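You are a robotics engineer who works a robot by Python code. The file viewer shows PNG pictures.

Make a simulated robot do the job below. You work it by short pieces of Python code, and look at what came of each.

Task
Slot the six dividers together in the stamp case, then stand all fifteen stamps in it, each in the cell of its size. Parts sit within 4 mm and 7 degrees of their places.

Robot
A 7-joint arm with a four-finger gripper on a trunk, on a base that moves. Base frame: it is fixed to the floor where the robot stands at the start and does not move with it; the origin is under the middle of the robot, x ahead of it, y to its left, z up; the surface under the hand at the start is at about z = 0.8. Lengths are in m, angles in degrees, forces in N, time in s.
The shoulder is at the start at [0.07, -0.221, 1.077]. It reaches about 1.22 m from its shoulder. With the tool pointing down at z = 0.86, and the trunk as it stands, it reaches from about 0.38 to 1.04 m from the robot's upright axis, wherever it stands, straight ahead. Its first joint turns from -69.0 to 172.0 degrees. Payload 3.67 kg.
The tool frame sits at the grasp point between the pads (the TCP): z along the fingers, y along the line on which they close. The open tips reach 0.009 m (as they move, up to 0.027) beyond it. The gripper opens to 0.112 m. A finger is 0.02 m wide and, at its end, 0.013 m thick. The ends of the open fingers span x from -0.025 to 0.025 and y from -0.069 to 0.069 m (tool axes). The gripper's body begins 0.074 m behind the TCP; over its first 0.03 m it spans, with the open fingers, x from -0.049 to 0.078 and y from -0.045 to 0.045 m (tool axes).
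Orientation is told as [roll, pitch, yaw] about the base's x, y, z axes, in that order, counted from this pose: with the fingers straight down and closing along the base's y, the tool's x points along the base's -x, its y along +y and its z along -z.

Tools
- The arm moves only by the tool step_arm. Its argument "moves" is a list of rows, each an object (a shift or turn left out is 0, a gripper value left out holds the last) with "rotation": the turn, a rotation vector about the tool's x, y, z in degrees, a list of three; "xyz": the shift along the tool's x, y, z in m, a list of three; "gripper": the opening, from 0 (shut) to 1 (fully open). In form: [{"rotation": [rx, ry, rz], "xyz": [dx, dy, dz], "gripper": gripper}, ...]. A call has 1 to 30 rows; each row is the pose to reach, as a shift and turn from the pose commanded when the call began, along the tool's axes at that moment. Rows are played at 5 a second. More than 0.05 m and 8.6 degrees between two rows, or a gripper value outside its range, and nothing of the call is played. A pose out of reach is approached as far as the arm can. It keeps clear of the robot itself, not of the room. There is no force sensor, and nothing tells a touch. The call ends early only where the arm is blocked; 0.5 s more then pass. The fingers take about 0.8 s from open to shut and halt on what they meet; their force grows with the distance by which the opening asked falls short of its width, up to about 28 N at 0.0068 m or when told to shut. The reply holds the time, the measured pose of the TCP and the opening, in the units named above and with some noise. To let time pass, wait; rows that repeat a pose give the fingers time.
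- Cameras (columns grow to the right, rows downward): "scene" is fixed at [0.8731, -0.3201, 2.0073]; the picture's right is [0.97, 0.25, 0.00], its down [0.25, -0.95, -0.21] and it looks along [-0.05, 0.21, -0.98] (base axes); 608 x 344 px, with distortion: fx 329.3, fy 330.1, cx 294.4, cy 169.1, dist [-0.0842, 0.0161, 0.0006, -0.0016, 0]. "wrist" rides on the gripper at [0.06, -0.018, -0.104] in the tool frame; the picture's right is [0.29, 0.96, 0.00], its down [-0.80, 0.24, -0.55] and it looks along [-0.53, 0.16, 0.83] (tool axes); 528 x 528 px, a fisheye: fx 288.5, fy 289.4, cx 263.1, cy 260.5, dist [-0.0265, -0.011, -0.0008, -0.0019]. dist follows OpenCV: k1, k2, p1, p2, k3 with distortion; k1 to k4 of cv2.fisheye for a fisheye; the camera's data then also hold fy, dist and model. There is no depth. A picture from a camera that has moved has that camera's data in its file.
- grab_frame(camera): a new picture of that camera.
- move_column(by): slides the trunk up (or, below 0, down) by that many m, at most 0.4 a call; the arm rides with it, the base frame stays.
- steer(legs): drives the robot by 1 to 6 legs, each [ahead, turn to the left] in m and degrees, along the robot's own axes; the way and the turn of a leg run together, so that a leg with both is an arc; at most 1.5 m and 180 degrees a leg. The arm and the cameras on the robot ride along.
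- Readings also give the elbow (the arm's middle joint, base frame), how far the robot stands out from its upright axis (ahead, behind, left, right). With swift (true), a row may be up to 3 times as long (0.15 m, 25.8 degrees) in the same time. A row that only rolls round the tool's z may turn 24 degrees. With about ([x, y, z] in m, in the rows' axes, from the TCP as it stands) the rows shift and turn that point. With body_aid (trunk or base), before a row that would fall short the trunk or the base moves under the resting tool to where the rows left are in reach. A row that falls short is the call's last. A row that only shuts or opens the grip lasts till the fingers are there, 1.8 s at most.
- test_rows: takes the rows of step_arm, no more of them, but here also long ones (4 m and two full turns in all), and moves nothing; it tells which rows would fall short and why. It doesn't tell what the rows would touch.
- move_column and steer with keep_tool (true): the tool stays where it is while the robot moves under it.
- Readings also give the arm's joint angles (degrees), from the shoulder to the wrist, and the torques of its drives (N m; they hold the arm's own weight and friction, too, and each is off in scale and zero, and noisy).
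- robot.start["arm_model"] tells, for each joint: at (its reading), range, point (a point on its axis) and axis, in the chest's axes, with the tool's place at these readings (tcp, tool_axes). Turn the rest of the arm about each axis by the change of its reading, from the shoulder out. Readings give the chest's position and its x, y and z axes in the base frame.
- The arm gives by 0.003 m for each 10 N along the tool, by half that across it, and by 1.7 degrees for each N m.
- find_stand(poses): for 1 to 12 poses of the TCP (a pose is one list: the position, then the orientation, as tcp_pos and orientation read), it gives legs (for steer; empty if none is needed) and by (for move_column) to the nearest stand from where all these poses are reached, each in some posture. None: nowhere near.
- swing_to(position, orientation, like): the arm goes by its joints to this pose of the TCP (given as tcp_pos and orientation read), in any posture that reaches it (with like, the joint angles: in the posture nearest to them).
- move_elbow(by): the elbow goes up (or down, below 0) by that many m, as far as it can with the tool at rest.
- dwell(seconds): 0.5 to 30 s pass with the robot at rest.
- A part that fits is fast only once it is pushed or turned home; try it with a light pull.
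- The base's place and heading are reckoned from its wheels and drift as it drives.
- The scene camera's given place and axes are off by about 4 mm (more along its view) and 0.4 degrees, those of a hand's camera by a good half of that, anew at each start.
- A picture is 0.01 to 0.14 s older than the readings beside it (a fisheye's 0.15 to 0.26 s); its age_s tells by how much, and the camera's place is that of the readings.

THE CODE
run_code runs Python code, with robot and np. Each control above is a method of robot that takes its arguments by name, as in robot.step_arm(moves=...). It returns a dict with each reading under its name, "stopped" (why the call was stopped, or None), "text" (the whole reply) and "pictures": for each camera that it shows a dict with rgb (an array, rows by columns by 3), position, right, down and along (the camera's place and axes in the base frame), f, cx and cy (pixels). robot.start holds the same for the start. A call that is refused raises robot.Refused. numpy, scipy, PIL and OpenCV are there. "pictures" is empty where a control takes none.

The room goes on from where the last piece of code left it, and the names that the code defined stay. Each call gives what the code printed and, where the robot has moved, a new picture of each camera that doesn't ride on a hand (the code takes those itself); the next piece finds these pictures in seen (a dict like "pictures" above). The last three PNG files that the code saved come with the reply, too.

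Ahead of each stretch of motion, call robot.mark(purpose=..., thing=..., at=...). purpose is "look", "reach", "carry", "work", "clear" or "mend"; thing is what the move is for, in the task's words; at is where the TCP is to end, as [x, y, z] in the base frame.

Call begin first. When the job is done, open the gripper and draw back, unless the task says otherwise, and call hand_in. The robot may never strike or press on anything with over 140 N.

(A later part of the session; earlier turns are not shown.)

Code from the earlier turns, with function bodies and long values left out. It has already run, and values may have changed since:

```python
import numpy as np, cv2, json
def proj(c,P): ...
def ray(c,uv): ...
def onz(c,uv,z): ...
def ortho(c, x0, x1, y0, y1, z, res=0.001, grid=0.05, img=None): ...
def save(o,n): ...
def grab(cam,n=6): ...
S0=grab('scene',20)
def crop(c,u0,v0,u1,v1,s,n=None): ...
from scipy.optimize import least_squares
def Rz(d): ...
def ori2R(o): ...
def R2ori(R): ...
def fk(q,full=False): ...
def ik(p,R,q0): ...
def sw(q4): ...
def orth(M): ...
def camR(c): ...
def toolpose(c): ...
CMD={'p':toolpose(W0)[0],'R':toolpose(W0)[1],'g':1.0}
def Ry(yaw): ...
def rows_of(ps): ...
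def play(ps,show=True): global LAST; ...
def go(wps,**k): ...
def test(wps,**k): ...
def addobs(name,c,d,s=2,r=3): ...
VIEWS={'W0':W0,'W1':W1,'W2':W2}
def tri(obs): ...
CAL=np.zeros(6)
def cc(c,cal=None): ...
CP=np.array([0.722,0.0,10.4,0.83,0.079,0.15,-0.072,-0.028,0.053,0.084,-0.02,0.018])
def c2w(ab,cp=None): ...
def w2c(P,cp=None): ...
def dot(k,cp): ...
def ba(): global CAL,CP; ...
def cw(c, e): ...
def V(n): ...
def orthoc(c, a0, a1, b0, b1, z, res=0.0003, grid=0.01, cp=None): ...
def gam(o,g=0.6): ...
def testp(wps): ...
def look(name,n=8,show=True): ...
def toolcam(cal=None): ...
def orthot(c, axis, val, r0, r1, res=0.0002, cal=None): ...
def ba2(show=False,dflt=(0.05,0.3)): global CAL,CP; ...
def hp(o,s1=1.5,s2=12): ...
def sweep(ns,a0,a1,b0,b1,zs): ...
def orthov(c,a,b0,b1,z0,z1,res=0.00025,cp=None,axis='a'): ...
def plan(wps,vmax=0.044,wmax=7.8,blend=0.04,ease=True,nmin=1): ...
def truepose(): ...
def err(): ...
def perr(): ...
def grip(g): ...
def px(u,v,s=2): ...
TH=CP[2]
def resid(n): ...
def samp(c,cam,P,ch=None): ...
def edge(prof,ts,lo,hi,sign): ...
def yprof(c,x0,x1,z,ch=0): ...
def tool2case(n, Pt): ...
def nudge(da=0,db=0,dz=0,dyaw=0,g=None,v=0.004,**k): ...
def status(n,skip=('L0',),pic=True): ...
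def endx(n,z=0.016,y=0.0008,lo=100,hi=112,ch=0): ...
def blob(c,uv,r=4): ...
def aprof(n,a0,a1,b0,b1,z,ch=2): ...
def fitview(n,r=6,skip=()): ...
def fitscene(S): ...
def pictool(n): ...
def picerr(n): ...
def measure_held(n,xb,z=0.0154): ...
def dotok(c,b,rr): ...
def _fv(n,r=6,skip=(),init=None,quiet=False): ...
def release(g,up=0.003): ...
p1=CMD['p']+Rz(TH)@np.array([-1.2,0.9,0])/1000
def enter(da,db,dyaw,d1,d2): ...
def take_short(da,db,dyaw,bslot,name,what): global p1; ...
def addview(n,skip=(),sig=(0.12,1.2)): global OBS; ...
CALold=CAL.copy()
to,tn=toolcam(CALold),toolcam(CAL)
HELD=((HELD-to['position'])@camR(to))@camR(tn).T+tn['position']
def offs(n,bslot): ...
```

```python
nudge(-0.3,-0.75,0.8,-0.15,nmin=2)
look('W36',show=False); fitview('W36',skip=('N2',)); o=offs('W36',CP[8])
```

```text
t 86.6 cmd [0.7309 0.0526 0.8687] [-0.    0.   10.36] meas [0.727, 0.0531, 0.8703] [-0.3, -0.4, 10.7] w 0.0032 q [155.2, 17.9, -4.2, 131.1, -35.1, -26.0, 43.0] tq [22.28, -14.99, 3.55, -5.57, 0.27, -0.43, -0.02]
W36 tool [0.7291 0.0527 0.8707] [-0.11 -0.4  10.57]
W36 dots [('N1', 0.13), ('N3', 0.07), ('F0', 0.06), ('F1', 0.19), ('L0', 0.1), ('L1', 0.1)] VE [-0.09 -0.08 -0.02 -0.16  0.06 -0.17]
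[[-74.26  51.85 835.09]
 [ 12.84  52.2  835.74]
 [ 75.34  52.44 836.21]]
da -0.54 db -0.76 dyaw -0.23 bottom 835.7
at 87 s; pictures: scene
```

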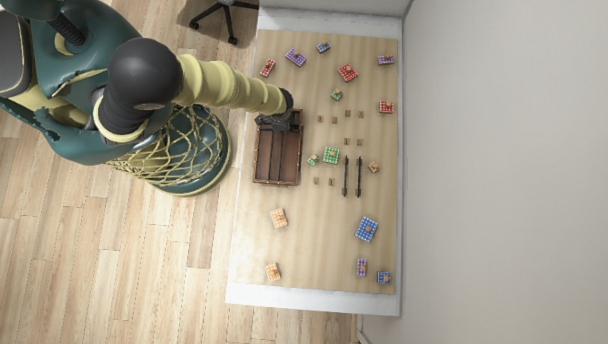

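```python
nudge(0,-0.15,1.4,-0.1,nmin=2)
robot.dwell(seconds=0.5)
look('W37',show=False); fitview('W37',skip=('N2',)); o=offs('W37',CP[8])
```

```text
t 87.3 cmd [0.7309 0.0525 0.8701] [-0.    0.   10.26] meas [0.7277, 0.0524, 0.8706] [-0.2, 0.2, 10.2] w 0.0032 q [155.2, 18.2, -4.1, 130.8, -34.7, -26.6, 43.0] tq [24.26, -15.91, 4.78, -6.17, 0.15, -0.07, -0.01]
W37 tool [0.7282 0.0512 0.8692] [-0.2   0.27 10.07]
W37 dots [('N1', 0.08), ('N3', 0.02), ('F0', 0.03), ('F1', 0.08), ('L0', 0.13), ('L1', 0.08)] VE [-0.02 -0.04  0.03  0.92  0.72  1.19]
[[-74.75  51.78 835.96]
 [ 12.35  51.47 835.56]
 [ 74.85  51.22 835.27]]
da -0.05 db -0.02 dyaw 0.21 bottom 835.6
at 88 s; pictures: scene
```

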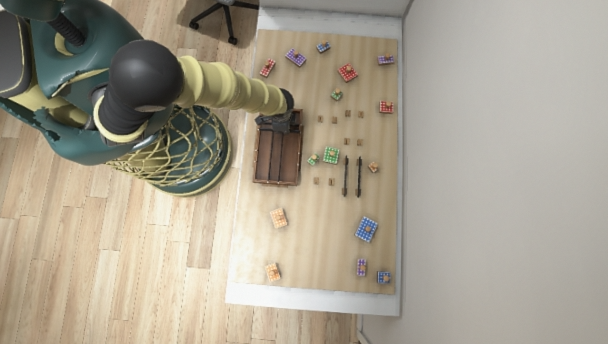

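```python
nudge(0,-0.2,-22.0,0.08,v=0.005)
look('W38',show=False); fitview('W38',skip=('F2',)); o=offs('W38',CP[8])
save(gam(crop(VIEWS['W38'],130,0,430,300,3),0.6),'a.png')
# slots of the remaining two short dividers, from earlier side views
save(np.vstack([gam(orthov(V(n),a,-0.2,0.0,0.80,0.84,0.0002),0.6) for n,a in (('W0',0.2528),('W0',0.3025),('W7',0.2528),('W7',0.3025),('W16',0.3025))]),'b.png')
```

```text
t 89.2 cmd [0.7309 0.0523 0.8481] [-0.    0.   10.34] meas [0.7265, 0.0523, 0.8519] [-0.3, 0.5, 10.3] w 0.0032 q [152.6, 17.7, -4.3, 130.6, -34.9, -24.5, 43.1] tq [20.98, -14.75, 4.36, -4.39, 0.26, 0.52, 0.06]
W38 tool [0.7289 0.0512 0.8513] [-0.3   0.57 10.17]
W38 dots [('N1', 0.12), ('N2', 0.07), ('N3', 0.1), ('F0', 0.05), ('F1', 0.09), ('L0', 0.11), ('L1', 0.09)] VE [ 0.09  0.17 -0.06  0.17  0.29  0.1 ]
[[-75.44  51.56 817.63]
 [ 11.65  51.24 816.48]
 [ 74.15  51.   815.65]]
da 0.65 db 0.20 dyaw 0.22 bottom 816.5
at 89 s; pictures: scene, a.png, b.png
```

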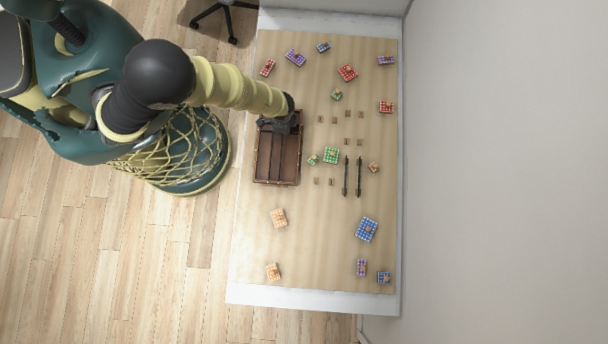

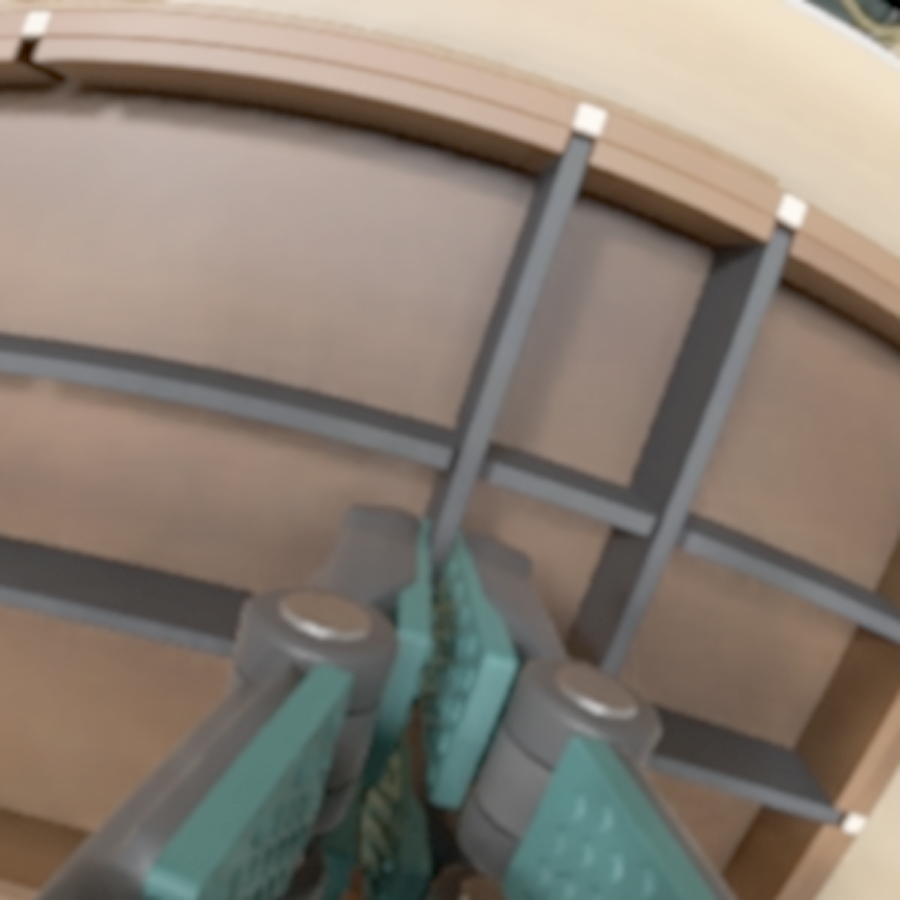

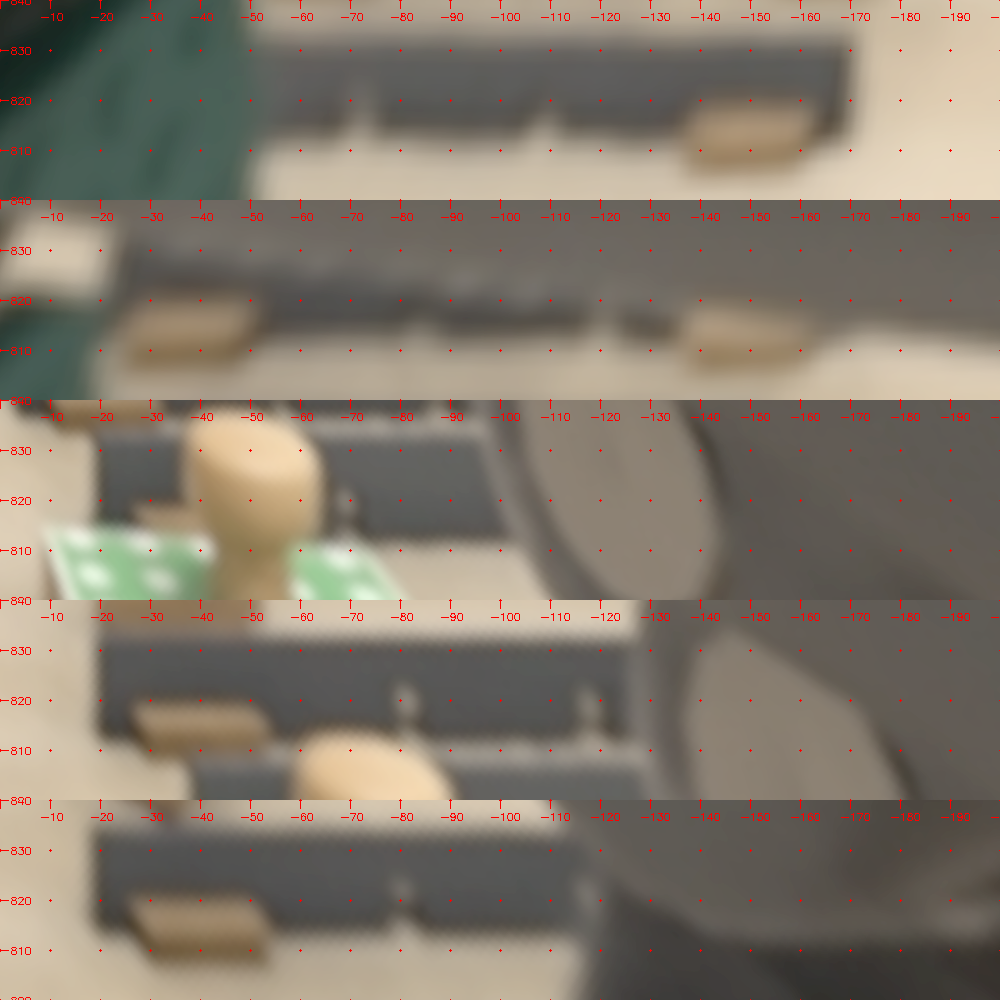

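```python
robot.mark(purpose='clear',thing='second short divider',at=(CMD['p']+[0,0,0.06]).tolist())
release(0.1,0.003)
p0=CMD['p'].copy(); tg=c2w([0.2543-0.0004+0.002,-0.107+0.001,0.8464]); yw=-79.85
robot.mark(purpose='reach',thing='third short divider',at=tg.tolist())
go([(p0+[0,0,0.058],None,0.15,0.03),(tg+[0,0,0.062],yw,0.22),(tg,yw,0.2,0.02)],blend=0.02,wmax=8.2)
look('W39'); perr()
def short_in_fingers(n):
    save(np.hstack([gam(orthot(VIEWS[n],'z',0.0148,(-0.08,0.1),(-0.02,0.02),0.00015,CAL),0.5) for n in ('W26',n)]),'b.png')
short_in_fingers('W39')
```

```text
t 94.2 cmd [ 0.9969 -0.0604  0.8464] [  0.     0.   -79.85] meas [0.9928, -0.0603, 0.8471] [-0.3, 0.0, -80.0] w 0.0228 q [139.1, 20.1, -20.5, 96.5, -1.2, -39.0, 85.6] tq [32.81, -23.41, -0.64, -9.97, -0.05, 0.02, 0.07]
W39 tool [ 0.9946 -0.0596  0.8461] [ -0.26   0.09 -80.14]
true-cmd (case axes) mm [-2.08  1.26 -0.27] deg [ 0.09  0.26 -0.29]
at 94 s; pictures: scene, w.png, b.png
```

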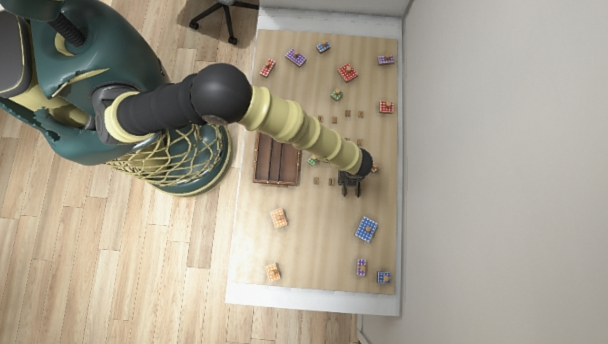

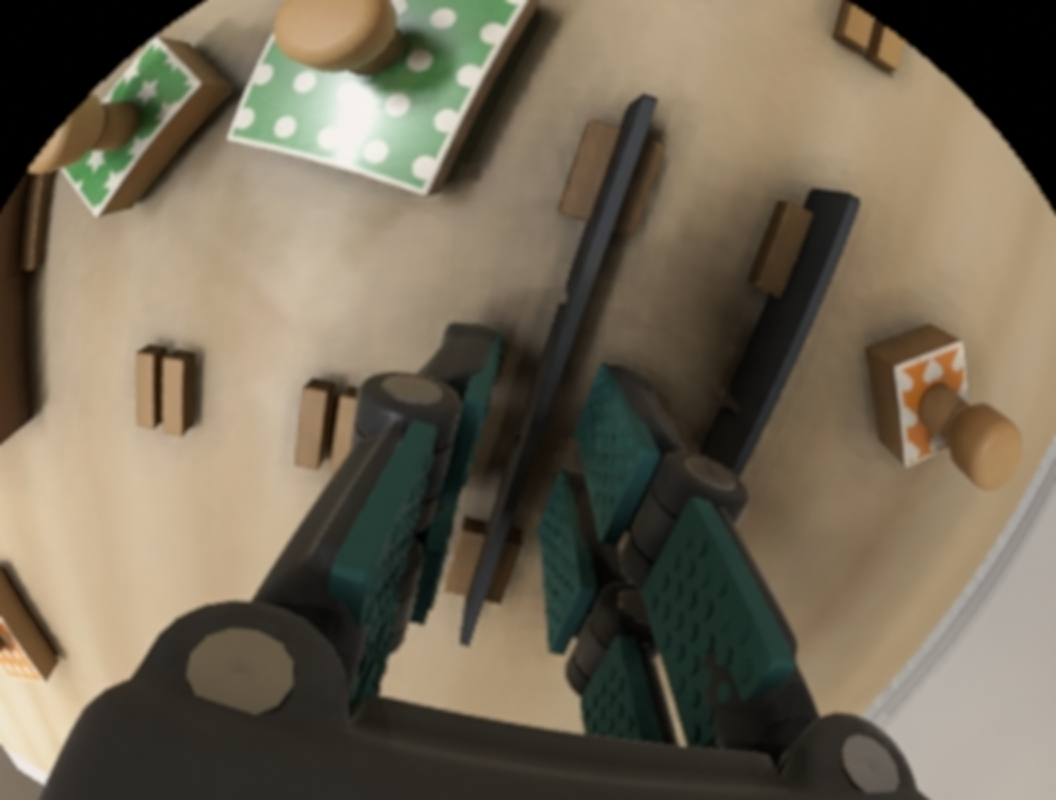

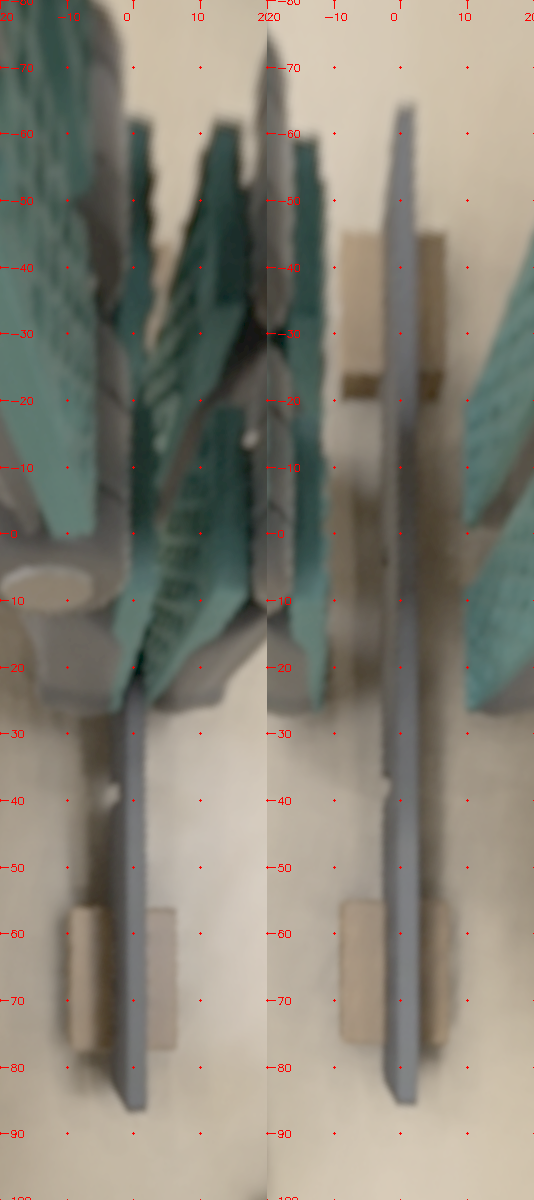

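```python
def take_short(da,db,dyaw,bslot,name,what,oa=0.0,ob=0.0,yaw=10.32):
    global p1
    p1=CMD['p']+Rz(TH)@np.array([da,db,0])/1000; R=Rz(dyaw)@CMD['R']
    play([(p1,R,0.12),(p1,R,0.0)],show=False)
    tg=c2w([0.0125+oa,bslot+ob,0.8735])
    robot.mark(purpose='carry',thing=what+' to its slots in the stamp case',at=c2w([0.0125,bslot,0.851]).tolist())
    go([(p1+[0,0,0.018],None,0,0.012),(p1+[0,0,0.062],None,0,0.03),(tg+[0,0,0.035],yaw,0),(tg+[0,0,0.004],yaw,0,0.014),(tg,yaw,0,0.003)],wmax=8.2,blend=0.02)
    robot.dwell(seconds=0.5)
    look(name)
    with np.errstate(all='ignore'): measure_held(name,((0.028,0.034),(0.045,0.055),(0.055,0.065),(0.065,0.075)),z=0.0148)
    save(np.hstack([gam(orthot(VIEWS[n],'z',0.0148,(0.0,0.1),(-0.015,0.015),0.0001,CAL),0.5) for n in ('W27',name)]),'b.png')
print(w2c(CMD['p']), [ (n,(w2c(VIEWS[n]['cmd'][0])*1000).round(2),(tool2case(n,HELD[1])*1000).round(2)) for n in ('W27','W29','W33','W34','W35','W37')])
take_short(0.75,-1.2,0.1,CP[7],'W40','third short divider',oa=0.0015,ob=0.0006,yaw=10.4)
fitview('W40',skip=('N1',)); print(picerr('W40')); o=offs('W40',CP[7])
```

```text
[ 0.2559 -0.106   0.8464] [('W27', array([ 13.53,  81.96, 877.  ]), array([ 12.98,  82.  , 841.99])), ('W29', array([ 12.93,  82.63, 869.  ]), array([ 12.16,  82.76, 834.14])), ('W33', array([ 13.2 ,  51.31, 874.5 ]), array([ 11.32,  50.23, 839.73])), ('W34', array([ 14.18,  52.53, 872.9 ]), array([ 12.59,  51.45, 838.4 ])), ('W35', array([ 14.08,  52.63, 867.9 ]), array([ 12.93,  52.23, 835.92])), ('W37', array([ 13.78,  51.73, 870.1 ]), array([ 12.35,  51.47, 835.56]))]
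t 99.2 cmd [ 0.7449 -0.0249  0.8735] [-0.   0.  10.4] meas [0.7404, -0.0252, 0.8735] [0.0, 0.1, 10.3] w 0.0034 q [159.6, 23.3, -12.9, 131.9, -38.3, -27.3, 36.8] tq [21.42, -23.01, 4.23, -6.36, 0.05, -0.18, -0.03]
W40 tool [ 0.7427 -0.0254  0.8728] [-0.04  0.04 10.37]
W40 0.028 top far edge 2.29 top near edge -1.22 bottom near edge -1.36
W40 0.045 top far edge 2.17 top near edge -1.18 bottom near edge -1.24
W40 0.055 top far edge 2.11 top near edge -1.15 bottom near edge -1.20
W40 0.065 top far edge 2.51 top near edge -1.11 bottom near edge -1.20
W40 dots [('N0', 0.16), ('N2', 0.08), ('N3', 0.02), ('R0', 0.06), ('R1', 0.06), ('L0', 0.17), ('L1', 0.0)] VE [-0.1   0.19 -0.14  0.47  0.02  0.48]
(array([-2.07, -0.41, -0.4 ]), array([-0.1 ,  0.24, -0.18]))
[[-74.81 -27.08 838.7 ]
 [ 12.29 -27.22 838.29]
 [ 74.79 -27.34 837.99]]
da 0.01 db -0.29 dyaw 0.10 bottom 838.3
at 100 s; pictures: scene, w.png, b.png
```

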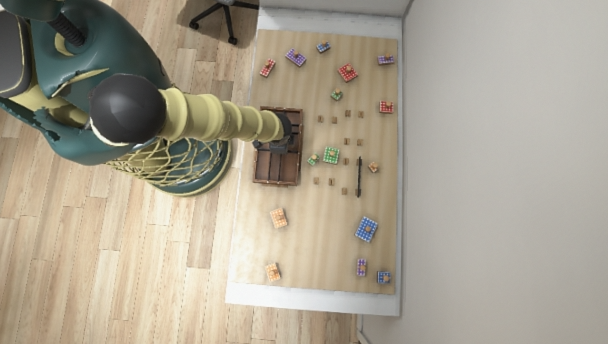

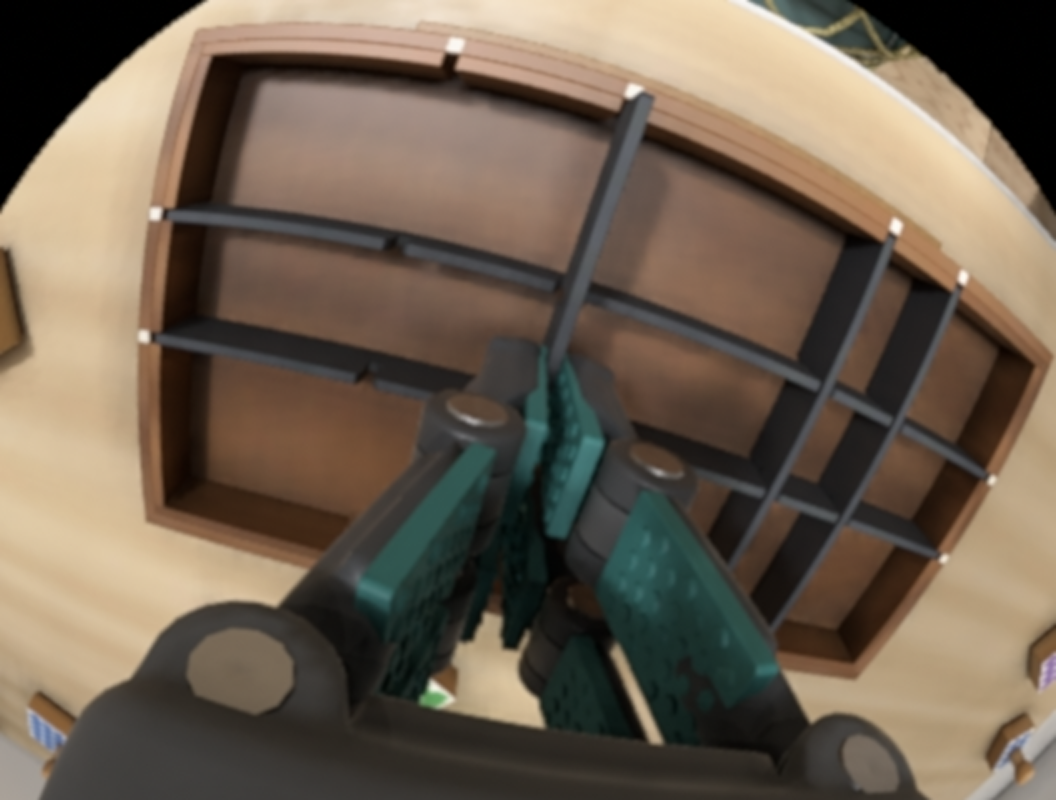

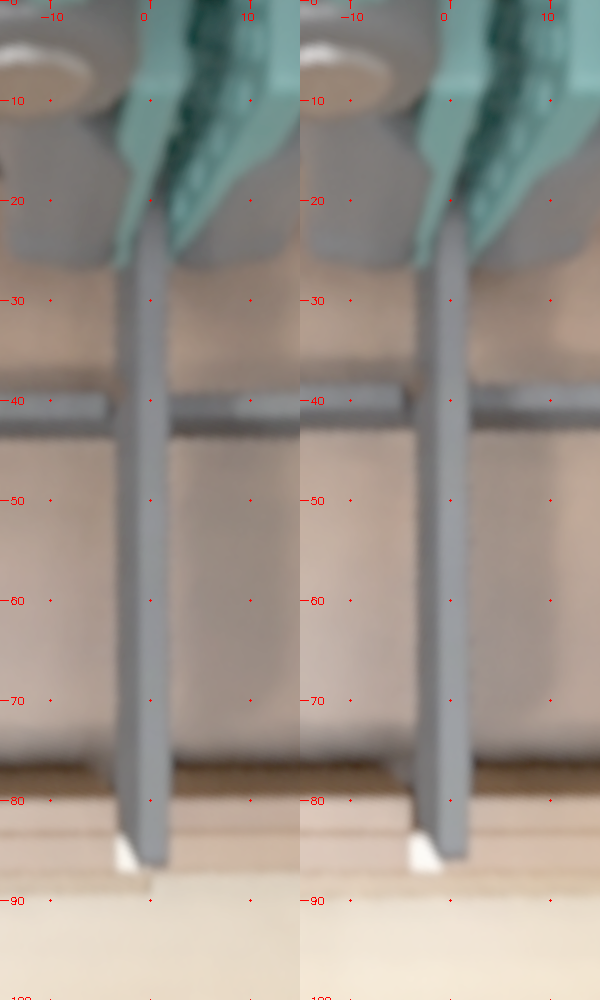

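```python
robot.mark(purpose='work',thing='third short divider: slide it home in its slots',at=(CMD['p']-[0,0,0.022]).tolist())
enter(-0.5,-0.35,0.03,1.3,3.0)
look('W41',show=False); fitview('W41',skip=('N1',)); o=offs('W41',CP[7])
```

```text
t 100.8 cmd [ 0.7444 -0.0253  0.8692] [-0.    0.   10.43] meas [0.7405, -0.0243, 0.8723] [-0.2, 0.7, 10.2] w 0.0034 q [159.2, 23.4, -12.7, 131.7, -38.0, -27.7, 36.7] tq [19.62, -22.62, 5.3, -5.96, 0.11, 0.74, 0.01]
W41 tool [ 0.7401 -0.0272  0.8699] [-0.25  0.67 10.16]
W41 dots [('N0', 0.19), ('N2', 0.11), ('N3', 0.04), ('R0', 0.07), ('R1', 0.09), ('L0', 0.12), ('L1', 0.03)] VE [ 0.11  0.16 -0.02  2.65  1.44  1.64]
[[-75.6  -26.74 837.93]
 [ 11.49 -27.   836.65]
 [ 73.98 -27.21 835.74]]
da 0.81 db -0.51 dyaw 0.18 bottom 836.7
at 101 s; pictures: scene
```

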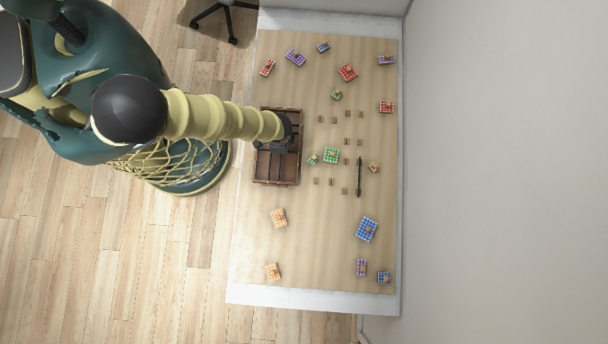

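```python
nudge(0.3,-0.55,1.7,0.1,nmin=2)
robot.dwell(seconds=0.5)
look('W42',show=False); fitview('W42',skip=('N1',)); o=offs('W42',CP[7])
save(np.hstack([gam(orthot(VIEWS[n],'z',0.0148,(0.0,0.1),(-0.015,0.015),0.0001,CAL),0.5) for n in ('W40','W41','W42')]),'b.png')
```

```text
t 101.6 cmd [ 0.7448 -0.0258  0.8709] [-0.    0.   10.53] meas [0.7413, -0.0249, 0.8711] [0.1, 0.1, 10.4] w 0.0034 q [159.4, 23.3, -13.0, 131.9, -38.3, -27.0, 36.7] tq [20.91, -24.67, 4.59, -6.63, 0.08, -0.17, 0.02]
W42 tool [ 0.7436 -0.026   0.8713] [-0.02  0.2  10.27]
W42 dots [('N0', 0.19), ('N2', 0.02), ('N3', 0.02), ('R0', 0.06), ('R1', 0.1), ('L0', 0.11), ('L1', 0.01)] VE [-0.08  0.09 -0.04 -0.48 -0.05 -0.38]
[[-74.91 -27.62 836.48]
 [ 12.19 -27.75 835.97]
 [ 74.69 -27.86 835.6 ]]
da 0.11 db 0.23 dyaw 0.09 bottom 836.0
at 102 s; pictures: scene, b.png
```

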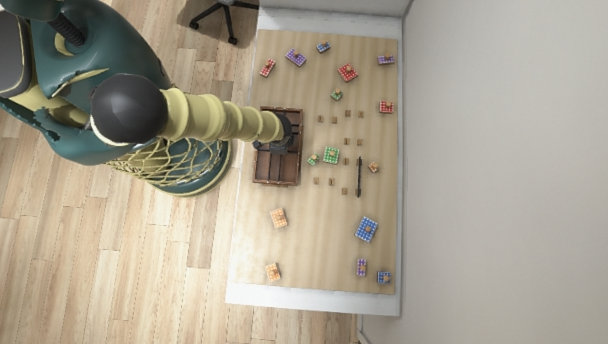

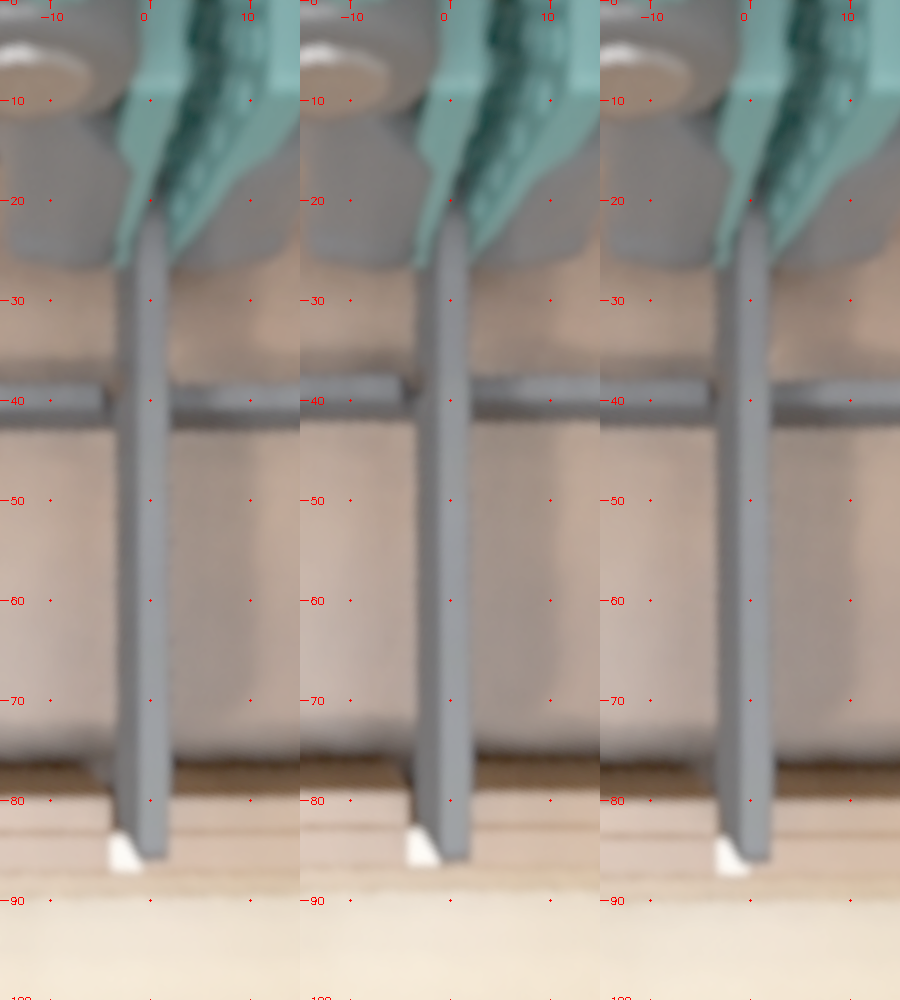

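```python
nudge(0,0,-22.3,0.0,v=0.005)
look('W43',show=False); fitview('W43',skip=('F1',)); o=offs('W43',CP[7])
save(gam(crop(VIEWS['W43'],130,0,430,300,3),0.6),'a.png')
```

```text
t 103.9 cmd [ 0.7448 -0.0258  0.8486] [-0.    0.   10.53] meas [0.7413, -0.0255, 0.851] [0.0, -0.5, 10.4] w 0.0034 q [156.7, 22.4, -13.5, 132.2, -39.0, -23.3, 37.3] tq [19.3, -20.6, 2.64, -4.05, -0.05, -1.08, -0.02]
W43 tool [ 0.743  -0.0266  0.8513] [-0.06 -0.47 10.37]
W43 dots [('N0', 0.13), ('N1', 0.05), ('N2', 0.07), ('N3', 0.03), ('R0', 0.07), ('R1', 0.22), ('L0', 0.07), ('L1', 0.11)] VE [-0.06  0.22 -0.17 -0.23  0.53  0.25]
[[-75.05 -27.67 816.15]
 [ 12.05 -27.84 816.48]
 [ 74.55 -27.98 816.72]]
da 0.25 db 0.33 dyaw 0.12 bottom 816.5
at 104 s; pictures: scene, a.png
```

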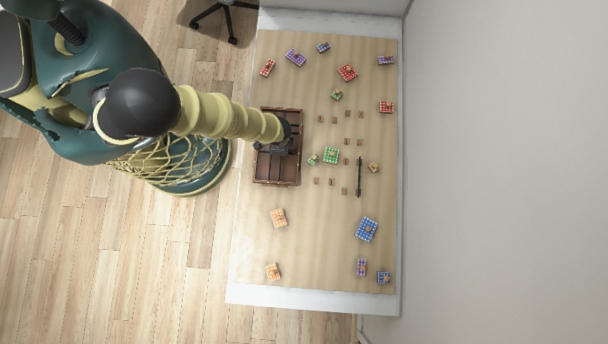

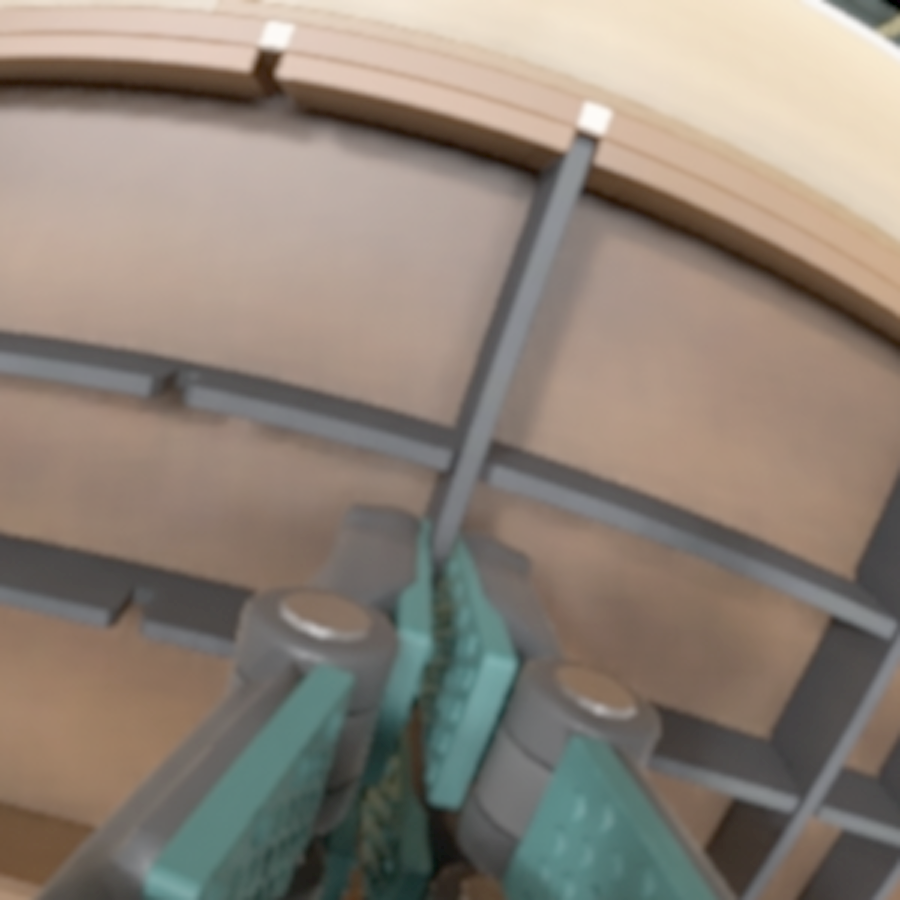

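```python
robot.mark(purpose='clear',thing='third short divider',at=(CMD['p']+[0,0,0.06]).tolist())
release(0.1,0.003)
p0=CMD['p'].copy(); tg=c2w([0.3063,-0.0812,0.8464]); yw=100.25
robot.mark(purpose='reach',thing='fourth short divider',at=tg.tolist())
go([(p0+[0,0,0.058],None,0.15,0.03),(tg+[0,0,0.062],yw,0.2),(tg,yw,0.18,0.02)],blend=0.02,wmax=8.2)
look('W44'); perr(); short_in_fingers('W44')
```

```text
t 108.8 cmd [ 1.0422 -0.0272  0.8464] [  0.     0.   100.25] meas [1.0395, -0.0267, 0.8454] [0.2, -0.2, 100.3] w 0.0198 q [135.8, 47.5, 13.6, 88.3, -53.3, -57.5, -58.0] tq [31.72, -33.89, 16.87, -8.17, 0.01, -0.02, 0.03]
W44 tool [ 1.041  -0.0277  0.8461] [  0.25  -0.19 100.19]
true-cmd (case axes) mm [-1.27 -0.25 -0.32] deg [ 0.19  0.25 -0.06]
at 109 s; pictures: scene, w.png, b.png
```

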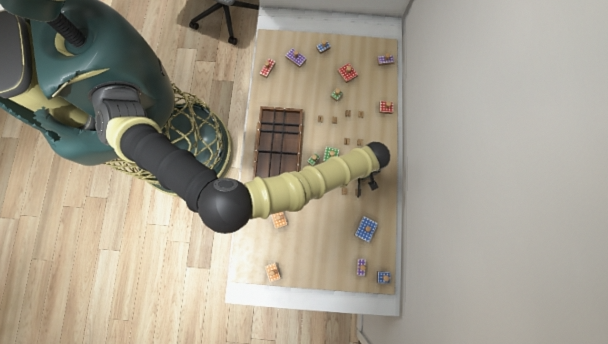

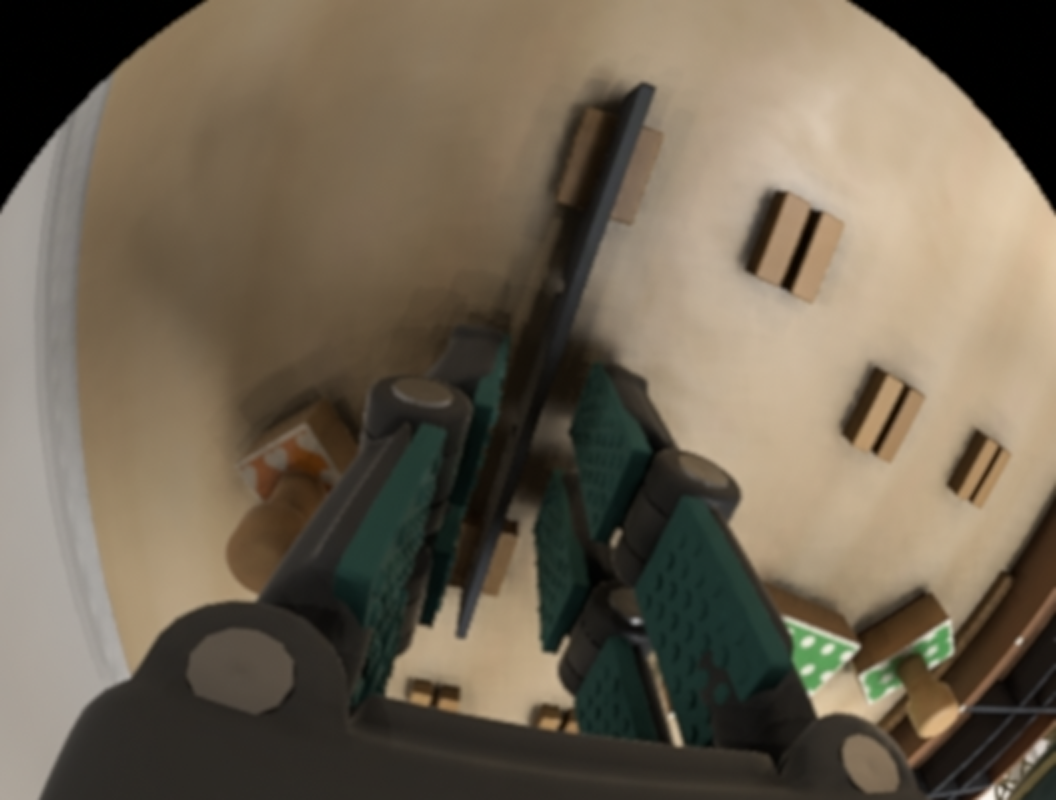

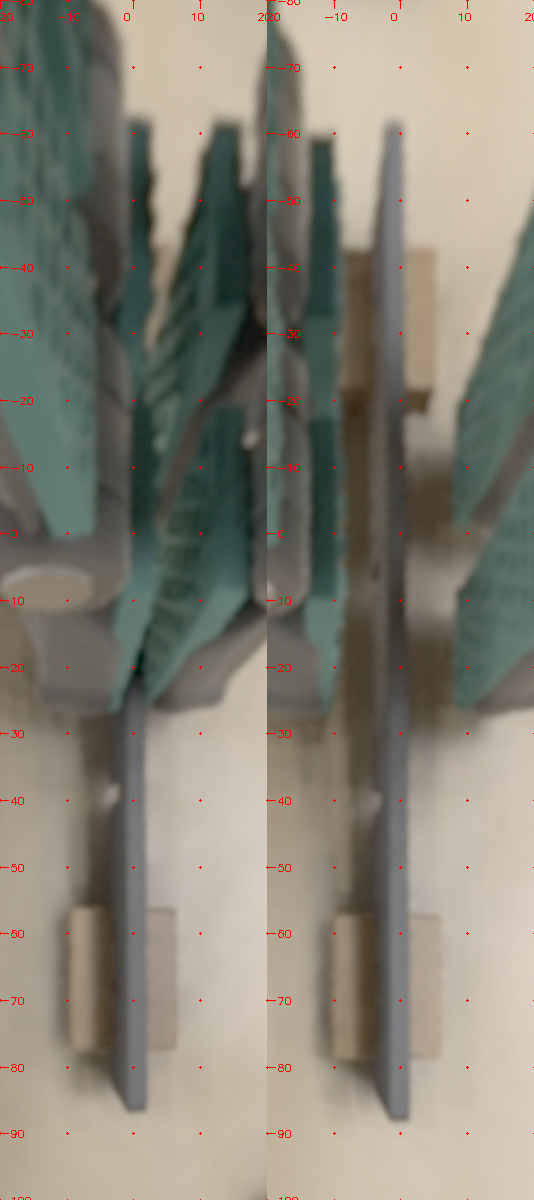

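```python
take_short(0.7,-1.3,-0.05,CP[6],'W45','fourth short divider',oa=0.0014,ob=0.0,yaw=10.42)
fitview('W45',skip=('N0',)); print(picerr('W45')); o=offs('W45',CP[6])
```

```text
t 113.8 cmd [ 0.7524 -0.0678  0.8735] [-0.    0.   10.42] meas [0.749, -0.0678, 0.8723] [-0.2, 0.0, 10.3] w 0.0033 q [162.4, 27.0, -17.4, 131.8, -42.3, -28.8, 35.1] tq [19.46, -28.12, 5.35, -6.2, -0.04, 0.01, 0.03]
W45 tool [ 0.7484 -0.0674  0.8728] [-0.07  0.14 10.38]
W45 0.028 top far edge 2.50 top near edge -1.14 bottom near edge -1.33
W45 0.045 top far edge 2.37 top near edge -1.07 bottom near edge -1.20
W45 0.055 top far edge 2.42 top near edge -1.03 bottom near edge -1.13
W45 0.065 top far edge 2.69 top near edge -0.98 bottom near edge -1.13
W45 dots [('N1', 0.2), ('N2', 0.12), ('N3', 0.04), ('F3', 0.2), ('R0', 0.03), ('R1', 0.04), ('L0', 0.15), ('L1', 0.24)] VE [-0.09 -0.01 -0.08  1.3  -0.35 -0.29]
(array([-2.58,  0.33, -0.99]), array([-0.16,  0.15, -0.13]))
[[-75.36 -70.05 837.96]
 [ 11.74 -70.09 837.7 ]
 [ 74.24 -70.13 837.5 ]]
da 0.56 db -0.39 dyaw 0.03 bottom 837.7
at 114 s; pictures: scene, w.png, b.png
```

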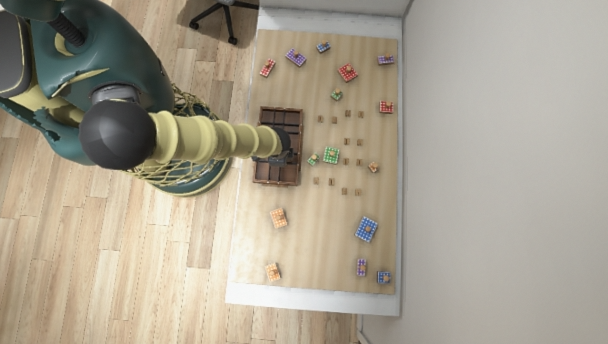

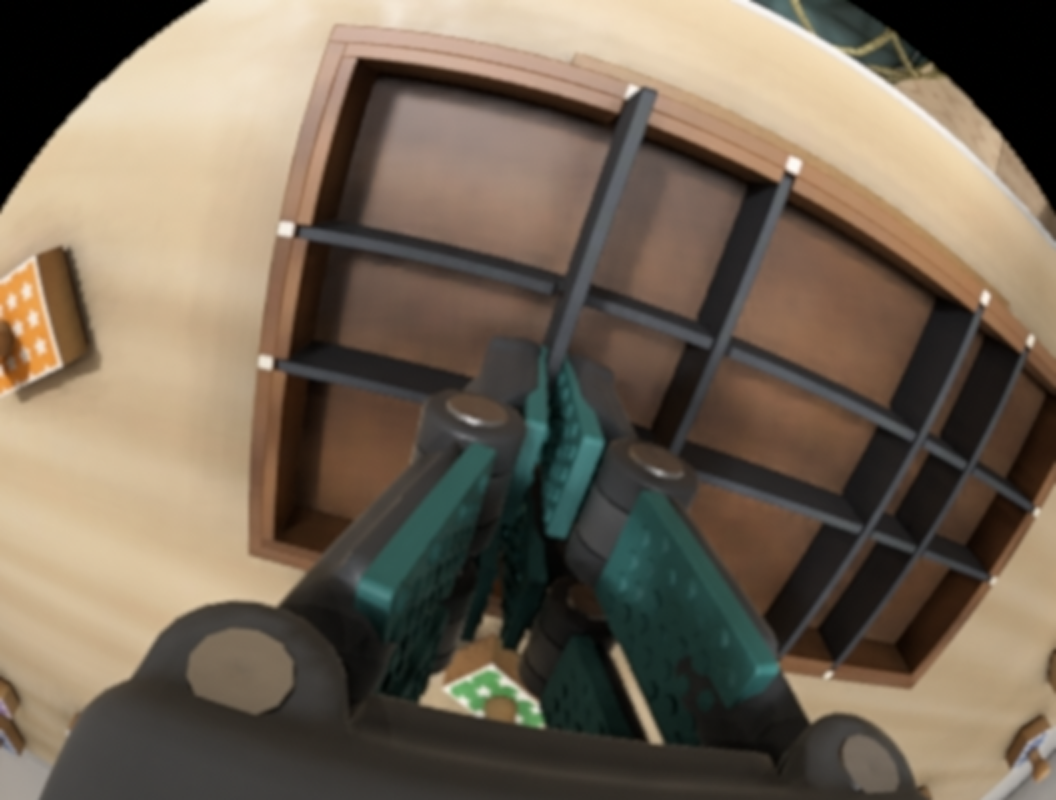

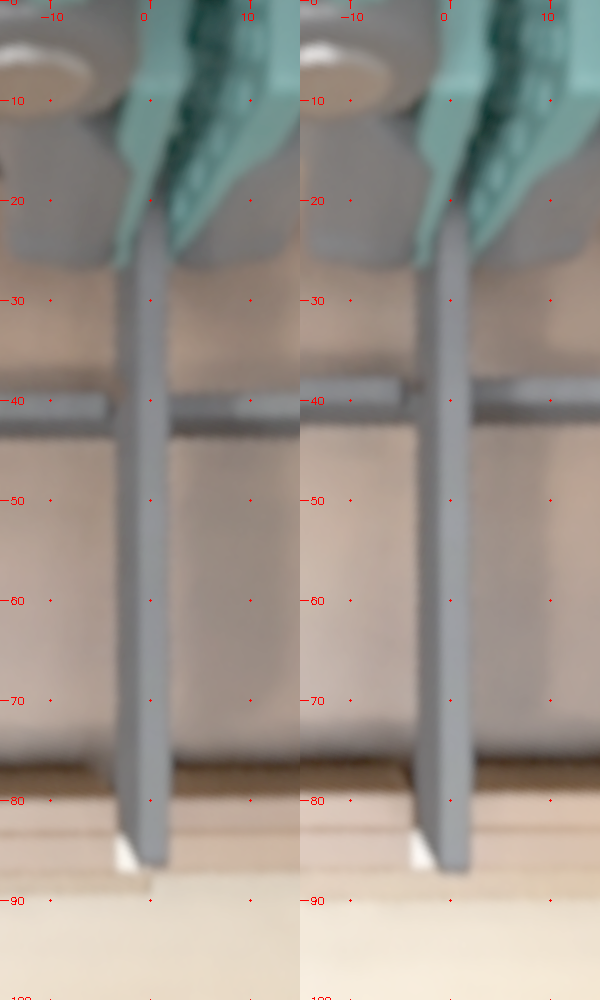

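```python
robot.mark(purpose='work',thing='fourth short divider: slide it home in its slots',at=(CMD['p']-[0,0,0.022]).tolist())
p=CMD['p']+Rz(CP[2])@np.array([0.9,-0.6,0])/1000; R=CMD['R'].copy()
play([(p-[0,0,d/1000],R,0.0) for d in (0.1,0.5,1.5,2.6,3.2,3.3)])
look('W46',show=False); fitview('W46',skip=('N0',)); o=offs('W46',CP[6])
```

```text
t 115.6 cmd [ 0.7534 -0.0683  0.8702] [-0.    0.   10.42] meas [0.7488, -0.0684, 0.8717] [0.0, 0.7, 10.5] w 0.0033 q [162.1, 27.4, -17.3, 131.4, -42.0, -29.4, 34.8] tq [18.11, -27.8, 5.18, -4.86, -0.19, 0.3, 0.01]
W46 tool [ 0.7506 -0.068   0.8703] [-0.05  0.73 10.46]
W46 dots [('N1', 0.18), ('N2', 0.13), ('N3', 0.16), ('F3', 0.23), ('R0', 0.01), ('R1', 0.05), ('L0', 0.32), ('L1', 0.34)] VE [-0.07 -0.07 -0.11 -0.27 -0.16  0.77]
[[-75.04 -70.72 837.39]
 [ 12.05 -70.68 836.31]
 [ 74.55 -70.66 835.54]]
da 0.25 db 0.19 dyaw -0.02 bottom 836.3
at 116 s; pictures: scene
```

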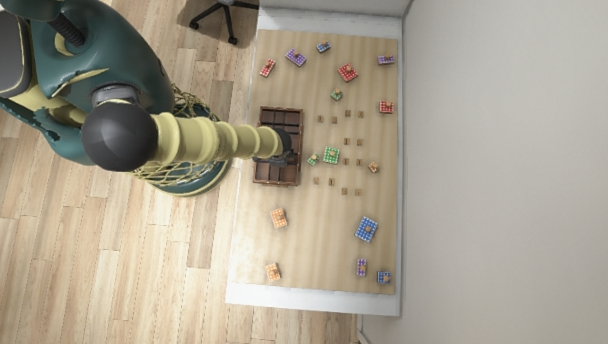

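```python
look('W47',show=False); fitview('W47',skip=('N0',)); o=offs('W47',CP[6])
save(np.hstack([gam(orthot(VIEWS[n],'z',0.0348,(0.07,0.1),(-0.008,0.008),0.00005,CAL),0.6) for n in ('W42','W41','W45','W47')]),'b.png')
```

```text
W47 tool [ 0.7506 -0.068   0.8703] [-0.05  0.73 10.46]
W47 dots [('N1', 0.18), ('N2', 0.13), ('N3', 0.16), ('F3', 0.21), ('R0', 0.01), ('R1', 0.05), ('L0', 0.27), ('L1', 0.36)] VE [-0.07 -0.07 -0.11 -0.28 -0.16  0.77]
[[-75.04 -70.71 837.39]
 [ 12.05 -70.67 836.32]
 [ 74.55 -70.66 835.55]]
da 0.25 db 0.19 dyaw -0.02 bottom 836.3
at 116 s; pictures: b.png
```

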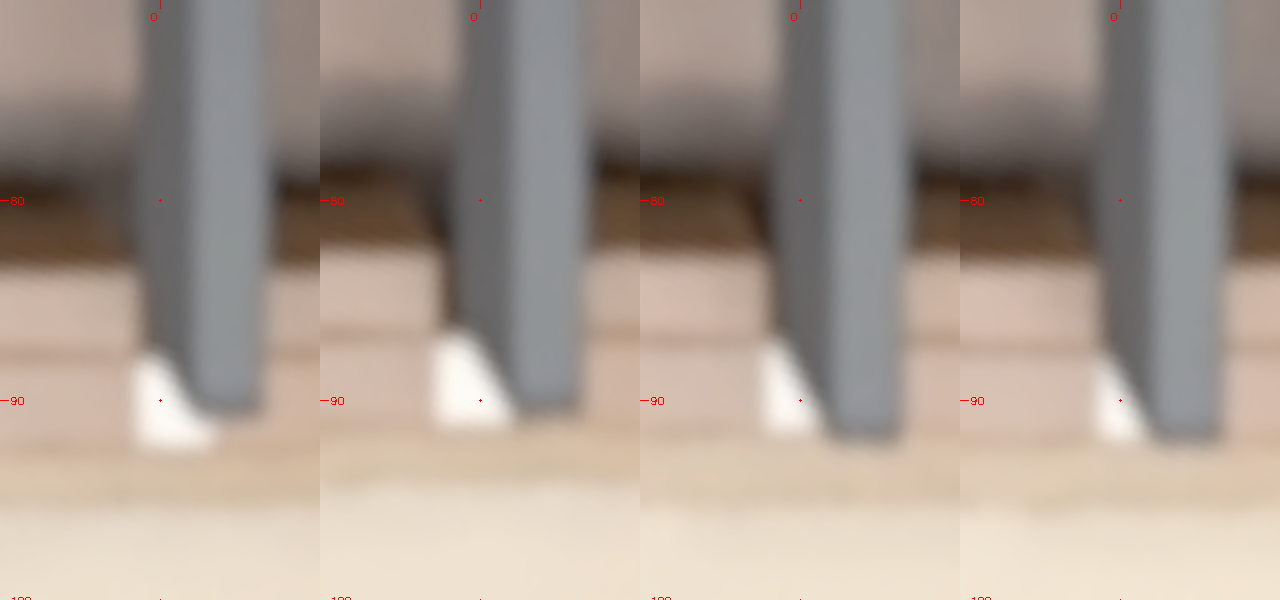

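```python
nudge(0.7,0.2,0.9,0,nmin=2)
robot.dwell(seconds=0.5)
look('W48',show=False); fitview('W48',skip=('N0',)); o=offs('W48',CP[6])
save(np.hstack([gam(orthot(VIEWS[n],'z',0.0348,(0.07,0.1),(-0.008,0.008),0.00005,CAL),0.6) for n in ('W42','W47','W48')]),'b.png')
```

```text
t 116.5 cmd [ 0.7541 -0.0679  0.8711] [-0.    0.   10.42] meas [0.7506, -0.0672, 0.8706] [-0.1, 0.2, 10.3] w 0.0033 q [162.0, 27.0, -17.4, 131.7, -42.3, -28.5, 35.1] tq [19.46, -27.86, 5.9, -6.09, 0.04, 0.14, -0.09]
W48 tool [ 0.7517 -0.0695  0.872 ] [-0.05  0.1  10.43]
W48 dots [('N1', 0.18), ('N2', 0.11), ('N3', 0.07), ('F3', 0.35), ('R0', 0.06), ('R1', 0.13), ('L0', 0.18), ('L1', 0.29)] VE [-0.07  0.1  -0.1  -0.43  1.54 -0.91]
[[-74.14 -70.51 836.49]
 [ 12.96 -70.49 836.13]
 [ 75.46 -70.49 835.87]]
da -0.66 db 0.01 dyaw -0.01 bottom 836.1
at 117 s; pictures: scene, b.png
```

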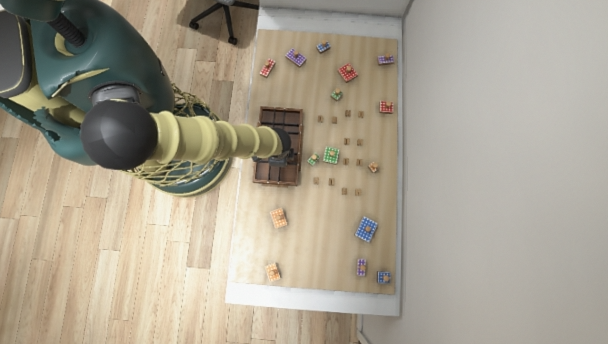

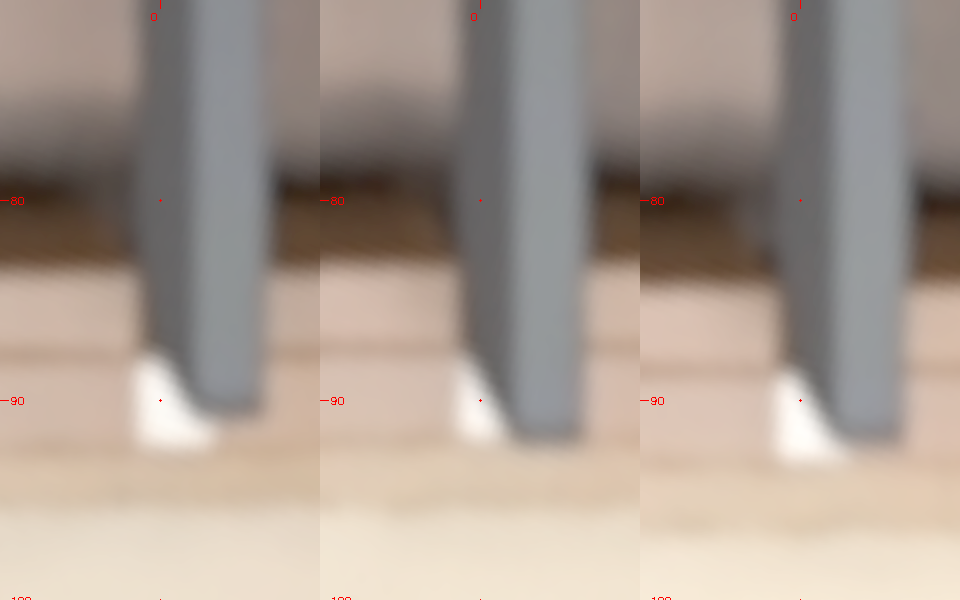

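```python
nudge(-0.2,0,-22.5,0.0,v=0.005)
look('W49',show=False); fitview('W49',skip=('F0',)); o=offs('W49',CP[6])
save(gam(crop(VIEWS['W49'],60,0,528,350,2),0.6),'a.png')
# scene camera registered on the case dots; stamp layer rectified
ob=[(k,b) for k,b,d in fitscene(S0) if np.linalg.norm(d-[-0.6,-1.0])<0.8]
s=least_squares(lambda e:np.r_[np.ravel([(proj(cw(S0,e),dot(k,CP))-b)/0.3 for k,b in ob]),e[:3]/0.4,e[3:]/4],np.zeros(6)); print(len(ob),s.x.round(2)); SC=cw(S0,s.x)
save(orthoc(SC,-0.14,0.47,-0.53,0.48,0.826,0.0008,0.05),'b.png')
```

```text
t 118.6 cmd [ 0.7539 -0.068   0.8486] [-0.    0.   10.42] meas [0.7499, -0.0672, 0.8512] [0.0, -0.3, 10.6] w 0.0033 q [159.5, 26.9, -17.6, 131.8, -44.0, -25.4, 36.5] tq [18.96, -25.8, 4.01, -5.49, -0.14, -0.04, 0.02]
W49 tool [ 0.7513 -0.0685  0.851 ] [-0.08 -0.32 10.35]
W49 dots [('N0', 0.18), ('N1', 0.12), ('N2', 0.07), ('F3', 1.06), ('R0', 0.07), ('R1', 0.15), ('L1', 0.17)] VE [-0.12  0.29  0.    0.11  0.4  -0.14]
[[-74.25 -70.61 815.75]
 [ 12.85 -70.57 815.74]
 [ 75.35 -70.56 815.73]]
da -0.55 db 0.09 dyaw -0.02 bottom 815.7
7 [-0.14 -0.14  0.03 -0.39  0.91 -4.  ]
at 119 s; pictures: scene, a.png, b.png
```

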